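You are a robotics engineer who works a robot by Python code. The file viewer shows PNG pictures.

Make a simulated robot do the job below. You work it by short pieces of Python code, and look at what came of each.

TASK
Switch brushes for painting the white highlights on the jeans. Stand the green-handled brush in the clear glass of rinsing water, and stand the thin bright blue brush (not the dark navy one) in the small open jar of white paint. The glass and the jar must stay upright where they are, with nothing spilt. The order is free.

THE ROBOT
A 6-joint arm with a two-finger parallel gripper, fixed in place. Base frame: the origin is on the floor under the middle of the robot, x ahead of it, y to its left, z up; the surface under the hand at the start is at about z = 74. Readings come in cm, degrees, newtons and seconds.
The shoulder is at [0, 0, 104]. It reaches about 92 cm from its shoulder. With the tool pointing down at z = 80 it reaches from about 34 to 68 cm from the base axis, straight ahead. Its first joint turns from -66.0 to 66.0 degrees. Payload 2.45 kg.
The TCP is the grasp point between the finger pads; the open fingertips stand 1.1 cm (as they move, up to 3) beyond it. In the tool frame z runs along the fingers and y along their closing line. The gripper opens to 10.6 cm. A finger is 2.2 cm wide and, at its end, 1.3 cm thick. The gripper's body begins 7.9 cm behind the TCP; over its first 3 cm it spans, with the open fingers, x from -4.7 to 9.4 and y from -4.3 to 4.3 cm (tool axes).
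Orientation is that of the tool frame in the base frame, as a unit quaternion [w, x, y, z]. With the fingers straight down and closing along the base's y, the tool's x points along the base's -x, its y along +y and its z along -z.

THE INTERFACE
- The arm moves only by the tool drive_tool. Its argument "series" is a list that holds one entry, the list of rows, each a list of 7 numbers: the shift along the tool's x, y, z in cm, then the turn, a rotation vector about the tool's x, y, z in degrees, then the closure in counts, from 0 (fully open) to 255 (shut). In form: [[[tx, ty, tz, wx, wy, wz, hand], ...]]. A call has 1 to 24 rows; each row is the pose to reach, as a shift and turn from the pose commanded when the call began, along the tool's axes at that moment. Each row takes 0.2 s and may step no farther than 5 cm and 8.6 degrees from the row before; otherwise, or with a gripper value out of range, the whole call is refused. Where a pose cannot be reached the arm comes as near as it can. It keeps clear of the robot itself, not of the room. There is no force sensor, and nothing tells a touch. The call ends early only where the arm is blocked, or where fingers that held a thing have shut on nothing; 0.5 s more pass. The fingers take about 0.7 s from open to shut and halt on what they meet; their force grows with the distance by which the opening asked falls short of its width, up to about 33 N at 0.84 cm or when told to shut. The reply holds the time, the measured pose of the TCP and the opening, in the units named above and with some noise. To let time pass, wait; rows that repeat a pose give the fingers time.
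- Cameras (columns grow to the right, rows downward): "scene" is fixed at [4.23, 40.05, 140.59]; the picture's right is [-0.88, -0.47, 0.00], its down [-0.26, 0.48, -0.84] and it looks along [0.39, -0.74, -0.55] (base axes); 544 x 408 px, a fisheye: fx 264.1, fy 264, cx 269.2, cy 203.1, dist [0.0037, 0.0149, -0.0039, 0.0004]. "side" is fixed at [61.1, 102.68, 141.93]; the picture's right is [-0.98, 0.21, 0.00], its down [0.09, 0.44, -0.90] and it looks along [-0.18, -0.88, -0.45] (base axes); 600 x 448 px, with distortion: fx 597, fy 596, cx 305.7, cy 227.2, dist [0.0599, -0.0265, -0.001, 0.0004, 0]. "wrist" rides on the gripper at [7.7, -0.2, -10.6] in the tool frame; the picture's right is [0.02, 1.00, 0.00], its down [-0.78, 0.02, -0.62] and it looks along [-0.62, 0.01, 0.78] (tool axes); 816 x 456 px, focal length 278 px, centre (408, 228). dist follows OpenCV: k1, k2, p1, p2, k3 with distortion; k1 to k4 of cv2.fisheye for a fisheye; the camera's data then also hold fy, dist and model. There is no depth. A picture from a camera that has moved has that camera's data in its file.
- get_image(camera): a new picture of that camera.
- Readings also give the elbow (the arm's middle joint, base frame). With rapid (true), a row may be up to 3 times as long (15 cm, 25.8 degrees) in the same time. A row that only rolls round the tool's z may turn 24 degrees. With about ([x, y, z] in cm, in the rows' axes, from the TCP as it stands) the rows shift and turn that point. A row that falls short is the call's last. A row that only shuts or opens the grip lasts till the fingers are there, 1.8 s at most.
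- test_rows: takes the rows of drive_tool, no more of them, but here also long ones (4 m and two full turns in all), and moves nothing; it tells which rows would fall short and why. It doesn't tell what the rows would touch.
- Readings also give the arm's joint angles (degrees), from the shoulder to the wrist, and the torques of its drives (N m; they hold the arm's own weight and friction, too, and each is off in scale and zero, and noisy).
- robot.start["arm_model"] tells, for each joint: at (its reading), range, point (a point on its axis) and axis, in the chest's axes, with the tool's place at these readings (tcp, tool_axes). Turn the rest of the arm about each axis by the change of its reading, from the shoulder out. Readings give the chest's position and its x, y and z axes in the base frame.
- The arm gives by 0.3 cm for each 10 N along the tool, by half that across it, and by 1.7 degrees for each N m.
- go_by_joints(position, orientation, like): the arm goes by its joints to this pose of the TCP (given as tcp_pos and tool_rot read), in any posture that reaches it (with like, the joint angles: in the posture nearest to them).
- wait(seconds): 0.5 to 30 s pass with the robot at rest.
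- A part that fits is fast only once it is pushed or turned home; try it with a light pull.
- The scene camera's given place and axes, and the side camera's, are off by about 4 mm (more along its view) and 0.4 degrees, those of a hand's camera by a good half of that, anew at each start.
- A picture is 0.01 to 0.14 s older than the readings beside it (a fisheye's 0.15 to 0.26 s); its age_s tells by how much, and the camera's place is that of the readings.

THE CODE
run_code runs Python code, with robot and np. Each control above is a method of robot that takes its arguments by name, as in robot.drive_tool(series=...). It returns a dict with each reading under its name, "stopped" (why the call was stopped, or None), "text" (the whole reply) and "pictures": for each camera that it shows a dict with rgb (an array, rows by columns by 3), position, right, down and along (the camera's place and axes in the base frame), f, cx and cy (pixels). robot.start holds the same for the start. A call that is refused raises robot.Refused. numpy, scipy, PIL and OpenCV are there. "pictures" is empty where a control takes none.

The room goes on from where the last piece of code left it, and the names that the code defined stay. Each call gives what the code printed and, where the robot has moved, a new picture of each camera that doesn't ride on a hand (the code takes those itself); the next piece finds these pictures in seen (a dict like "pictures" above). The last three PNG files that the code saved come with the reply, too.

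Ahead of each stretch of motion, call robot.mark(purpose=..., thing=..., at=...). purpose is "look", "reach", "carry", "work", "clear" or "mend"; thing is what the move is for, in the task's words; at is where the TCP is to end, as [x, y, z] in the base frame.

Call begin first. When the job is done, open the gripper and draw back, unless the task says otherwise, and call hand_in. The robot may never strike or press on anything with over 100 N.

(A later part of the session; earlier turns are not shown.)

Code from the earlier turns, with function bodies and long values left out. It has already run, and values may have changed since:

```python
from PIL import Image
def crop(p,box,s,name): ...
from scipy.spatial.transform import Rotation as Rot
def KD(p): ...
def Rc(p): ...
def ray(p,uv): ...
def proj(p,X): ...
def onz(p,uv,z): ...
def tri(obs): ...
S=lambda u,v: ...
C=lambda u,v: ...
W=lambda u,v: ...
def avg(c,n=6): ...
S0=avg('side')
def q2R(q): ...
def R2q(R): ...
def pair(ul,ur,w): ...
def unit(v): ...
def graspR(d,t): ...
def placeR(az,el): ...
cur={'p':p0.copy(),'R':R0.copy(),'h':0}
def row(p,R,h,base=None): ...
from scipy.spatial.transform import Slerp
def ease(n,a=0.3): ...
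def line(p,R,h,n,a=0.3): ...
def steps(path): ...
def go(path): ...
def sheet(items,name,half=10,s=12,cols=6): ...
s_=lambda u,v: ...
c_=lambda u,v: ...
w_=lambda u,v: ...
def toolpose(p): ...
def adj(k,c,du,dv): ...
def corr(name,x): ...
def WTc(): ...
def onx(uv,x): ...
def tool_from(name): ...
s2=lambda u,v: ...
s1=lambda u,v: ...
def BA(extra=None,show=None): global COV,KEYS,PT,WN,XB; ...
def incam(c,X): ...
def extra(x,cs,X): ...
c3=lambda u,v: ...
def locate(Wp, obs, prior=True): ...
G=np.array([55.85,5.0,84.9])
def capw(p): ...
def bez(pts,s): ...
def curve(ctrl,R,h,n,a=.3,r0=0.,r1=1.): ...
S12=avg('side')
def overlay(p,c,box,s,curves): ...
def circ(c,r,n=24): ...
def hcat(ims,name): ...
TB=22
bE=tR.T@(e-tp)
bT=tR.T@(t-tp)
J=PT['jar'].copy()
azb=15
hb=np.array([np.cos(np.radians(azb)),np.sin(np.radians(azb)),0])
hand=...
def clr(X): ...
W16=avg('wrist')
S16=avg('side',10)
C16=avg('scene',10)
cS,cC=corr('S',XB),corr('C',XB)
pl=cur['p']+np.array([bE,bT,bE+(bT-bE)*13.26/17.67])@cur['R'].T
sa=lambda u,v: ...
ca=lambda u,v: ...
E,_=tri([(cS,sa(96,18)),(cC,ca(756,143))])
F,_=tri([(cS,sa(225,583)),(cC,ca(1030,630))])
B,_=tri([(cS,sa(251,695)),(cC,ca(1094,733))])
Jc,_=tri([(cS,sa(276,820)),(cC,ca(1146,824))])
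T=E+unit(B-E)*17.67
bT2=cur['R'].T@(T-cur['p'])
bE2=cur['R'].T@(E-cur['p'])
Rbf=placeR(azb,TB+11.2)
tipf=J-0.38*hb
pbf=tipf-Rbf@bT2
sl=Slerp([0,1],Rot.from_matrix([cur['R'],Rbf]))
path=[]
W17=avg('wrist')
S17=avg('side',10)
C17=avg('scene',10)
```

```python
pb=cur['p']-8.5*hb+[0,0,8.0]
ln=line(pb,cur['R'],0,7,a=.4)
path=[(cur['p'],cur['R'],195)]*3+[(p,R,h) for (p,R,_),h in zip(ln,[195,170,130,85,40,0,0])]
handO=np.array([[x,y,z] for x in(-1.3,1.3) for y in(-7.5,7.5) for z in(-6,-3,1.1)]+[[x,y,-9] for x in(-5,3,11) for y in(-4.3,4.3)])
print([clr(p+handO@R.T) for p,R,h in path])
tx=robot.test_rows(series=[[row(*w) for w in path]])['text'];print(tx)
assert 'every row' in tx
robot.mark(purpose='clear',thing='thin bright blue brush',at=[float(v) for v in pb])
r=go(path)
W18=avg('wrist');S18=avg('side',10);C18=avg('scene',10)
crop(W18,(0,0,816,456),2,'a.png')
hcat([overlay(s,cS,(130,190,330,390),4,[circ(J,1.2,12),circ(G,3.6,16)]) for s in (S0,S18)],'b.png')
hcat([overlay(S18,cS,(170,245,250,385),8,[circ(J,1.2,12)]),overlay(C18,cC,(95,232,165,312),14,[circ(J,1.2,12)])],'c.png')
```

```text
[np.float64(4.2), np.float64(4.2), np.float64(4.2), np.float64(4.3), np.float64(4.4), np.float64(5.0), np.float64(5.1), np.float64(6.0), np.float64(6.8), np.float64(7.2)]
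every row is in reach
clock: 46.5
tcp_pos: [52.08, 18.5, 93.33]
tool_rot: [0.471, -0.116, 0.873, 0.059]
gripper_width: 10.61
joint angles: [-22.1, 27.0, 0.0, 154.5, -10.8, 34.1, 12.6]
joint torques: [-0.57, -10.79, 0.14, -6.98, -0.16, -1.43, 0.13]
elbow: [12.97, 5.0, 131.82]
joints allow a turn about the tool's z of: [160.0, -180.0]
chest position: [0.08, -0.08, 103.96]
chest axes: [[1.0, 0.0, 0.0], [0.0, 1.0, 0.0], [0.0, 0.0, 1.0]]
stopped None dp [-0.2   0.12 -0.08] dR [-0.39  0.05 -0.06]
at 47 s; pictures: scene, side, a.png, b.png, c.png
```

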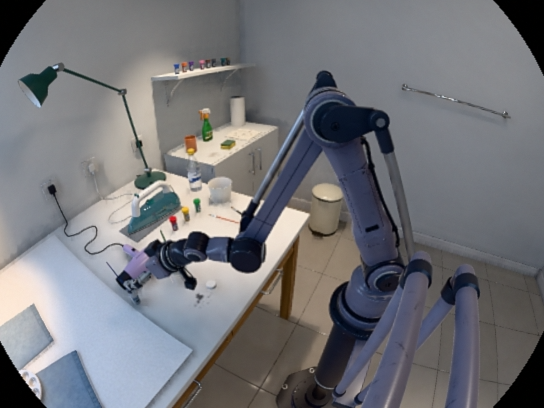

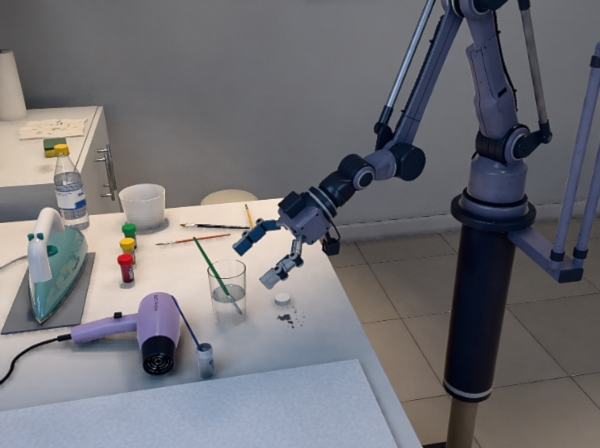

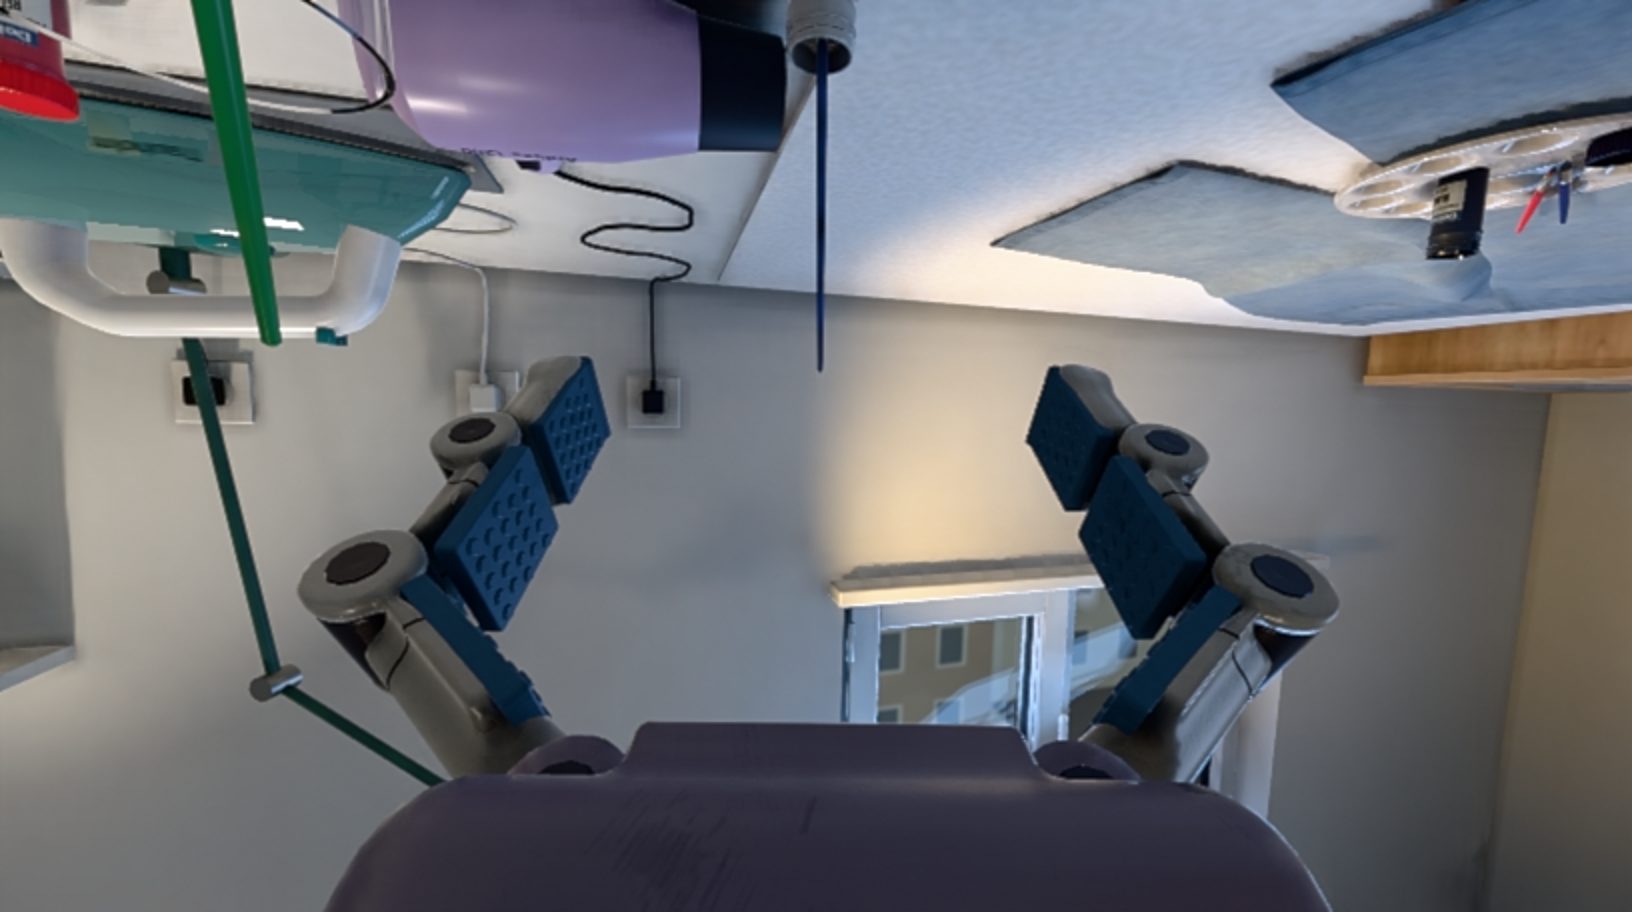

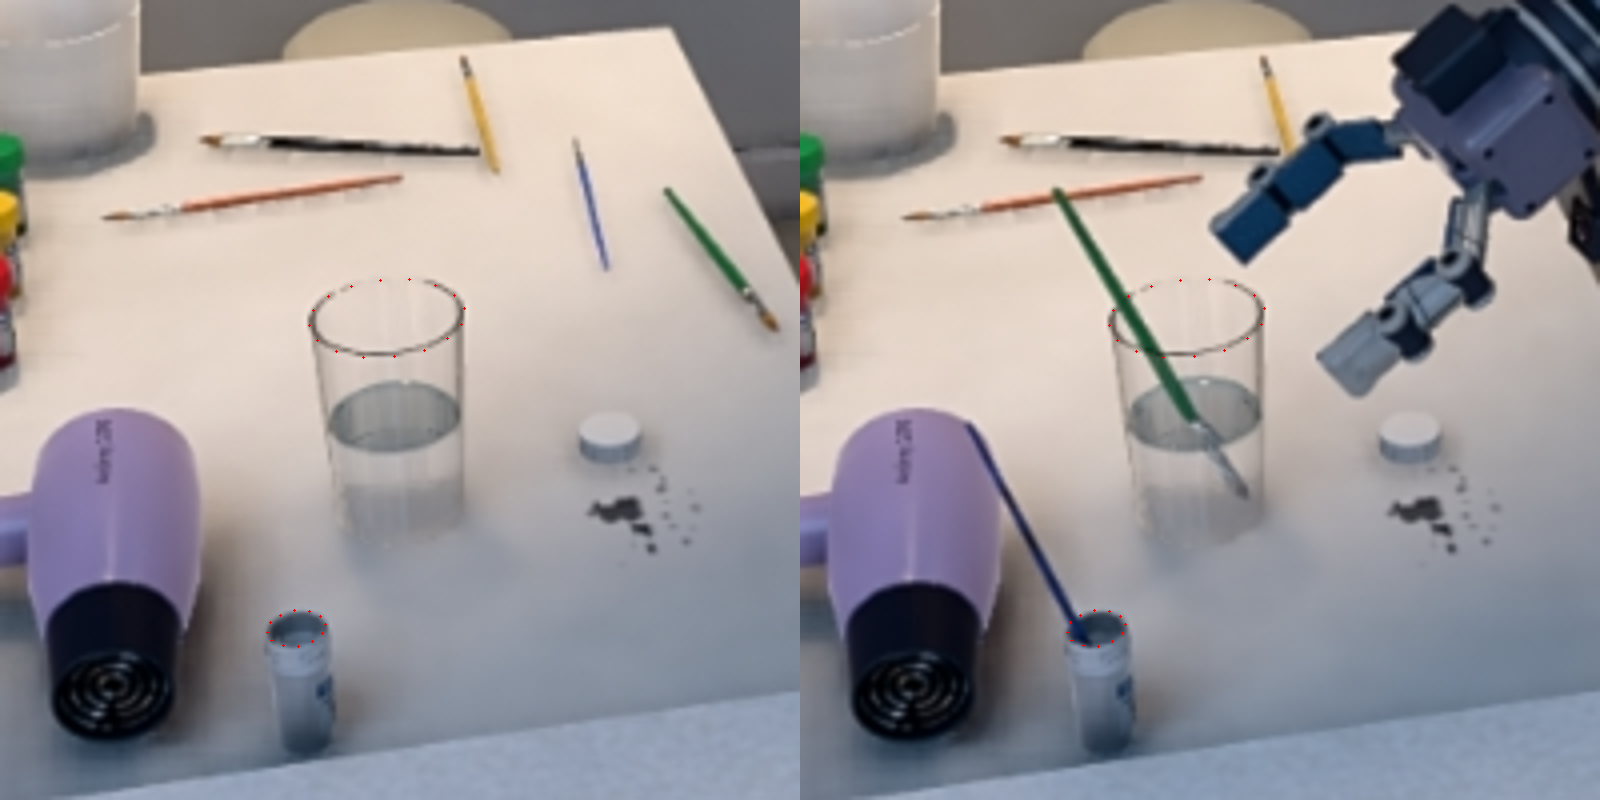

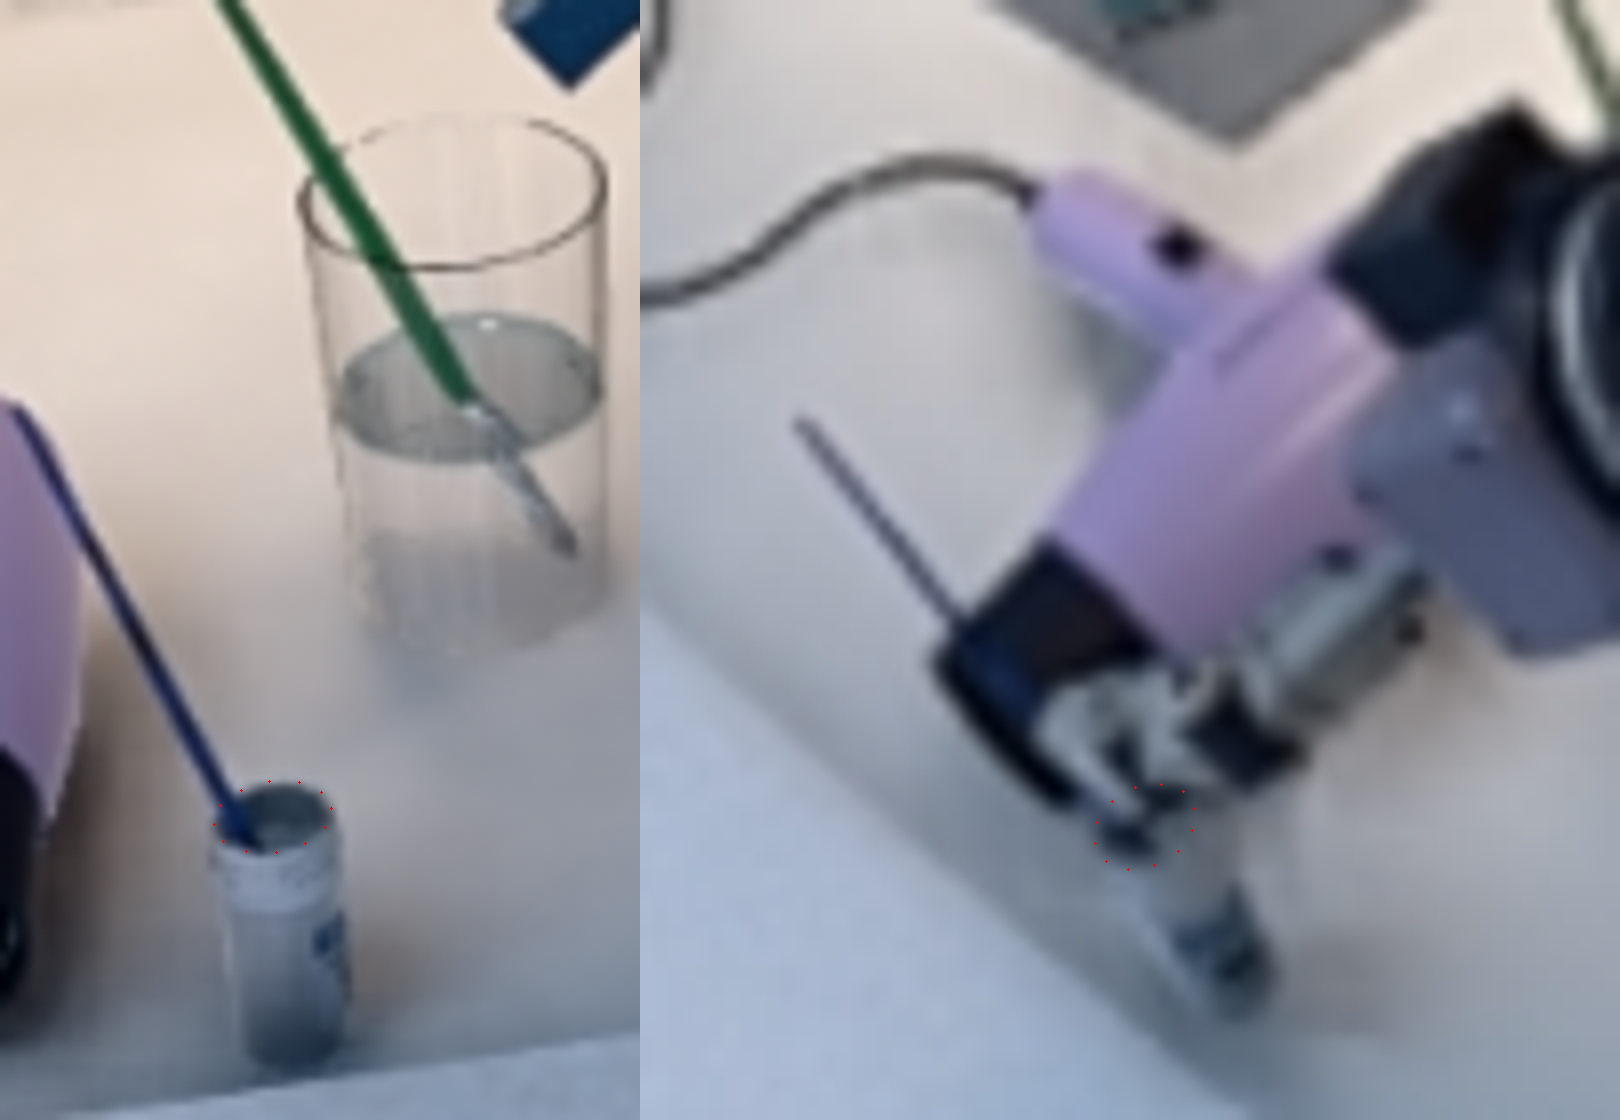

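```python
r=robot.wait(seconds=2);print(r['clock'])
W19=avg('wrist');S19=avg('side',10);C19=avg('scene',10)
d=np.abs(S19['rgb'].astype(float)-S18['rgb']).max(2);print(d[230:390,160:260].max())
E,_=tri([(cS,sa(15,404)),(cC,ca(797,419))]);print(E,_)
rim=J+0.88*hb;print('tip',E+unit(rim-E)*17.67)
hcat([Image.fromarray(s['rgb']).crop((0,130,400,448)).resize((800,636),Image.BICUBIC) for s in (S0,S19)],'a.png')
```

```text
53.1
16.0
[65.38 22.12 91.25] [0.05, 0.05]
tip [60.68 20.42 74.3 ]
at 54 s; pictures: scene, side, a.png
```

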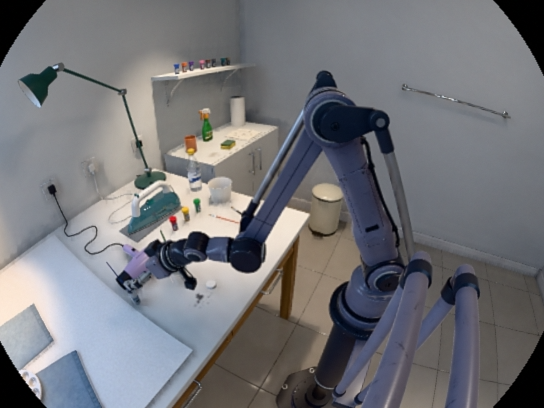

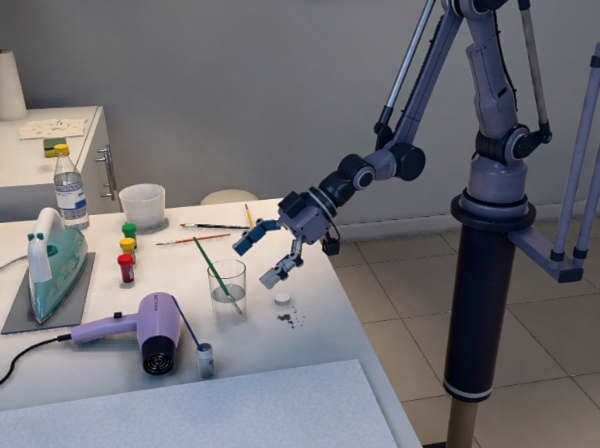

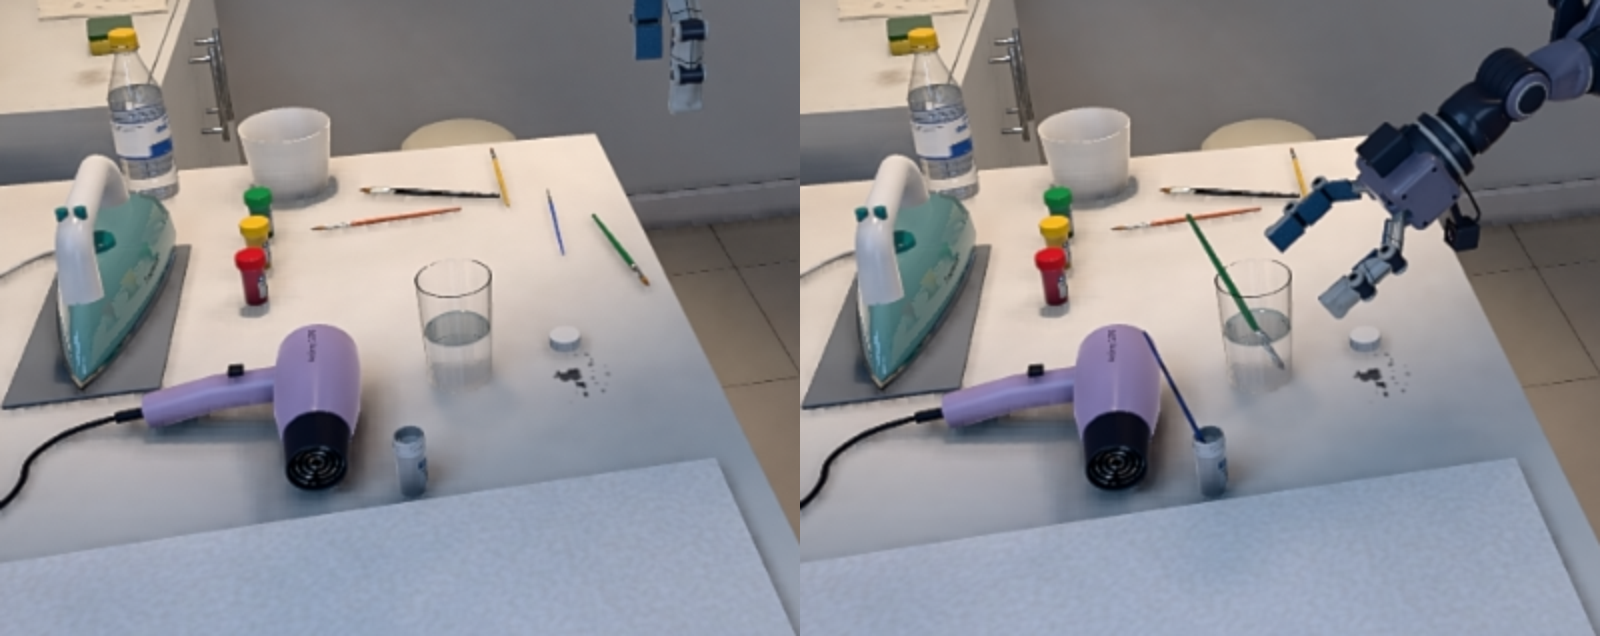

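```python
W20=avg('wrist');S20=avg('side',10)
def df(a,b): return Image.fromarray(np.clip(np.abs(a['rgb'].astype(float)-b['rgb'])*6,0,255).astype(np.uint8))
hcat([df(W18,W20),df(S18,S20)],'a.png')
hcat([overlay(s,cS,(185,325,225,385),10,[circ(J,1.2,12),circ([J[0],J[1],74],1.2,12)]) for s in (S12,S17,S18,S20)],'b.png')
hcat([Image.fromarray(s['rgb']).crop((375,0,445,195)).resize((280,780),Image.BICUBIC) for s in (W18,W19,W20)],'c.png')
```

```text
at 58 s; pictures: a.png, b.png, c.png
```

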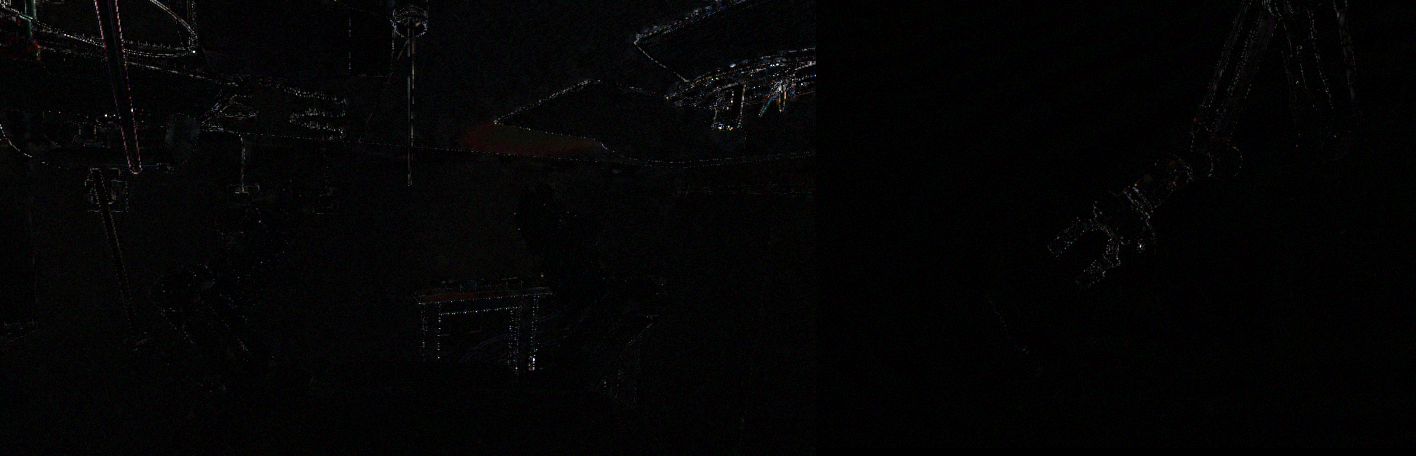

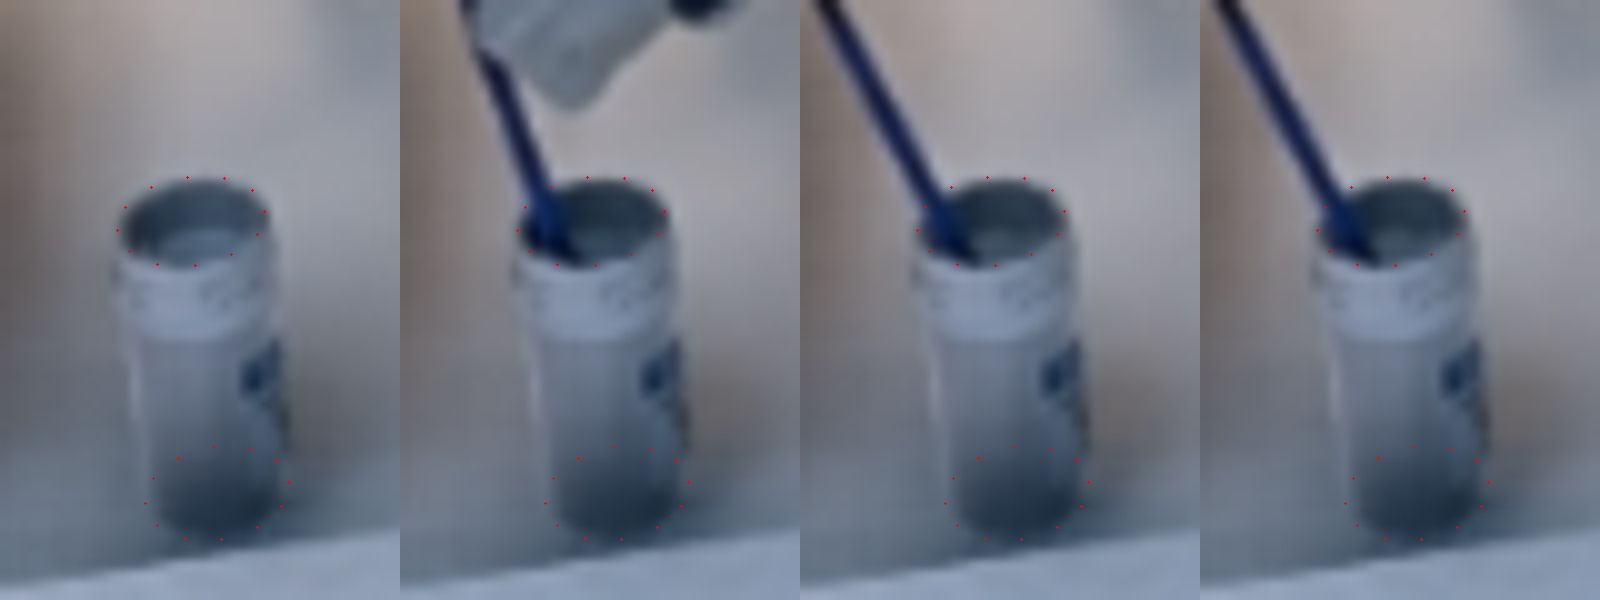

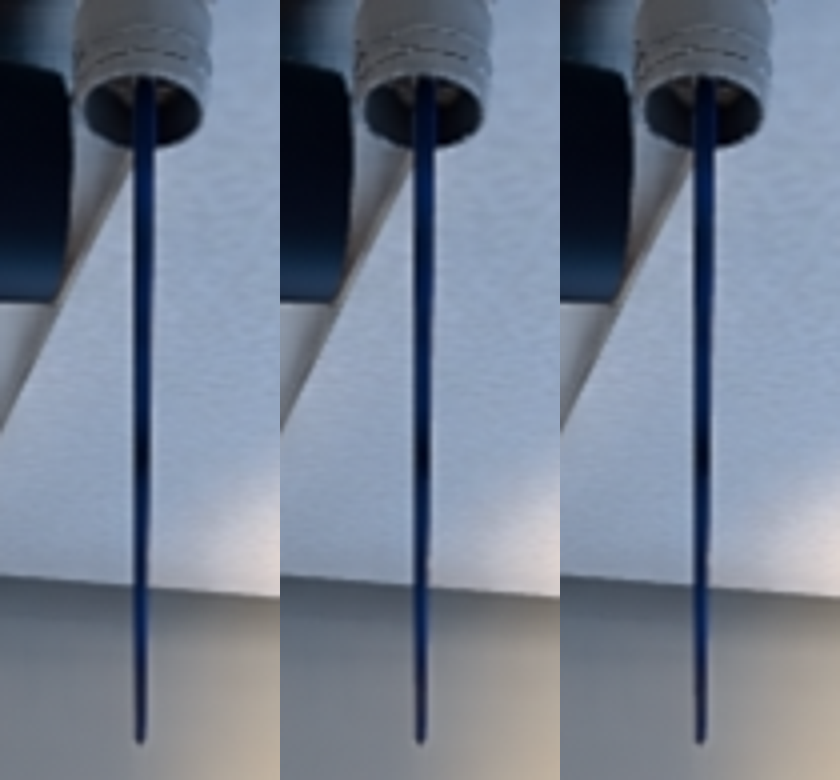

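Request:
hand_in()

```text
Handed in.
```

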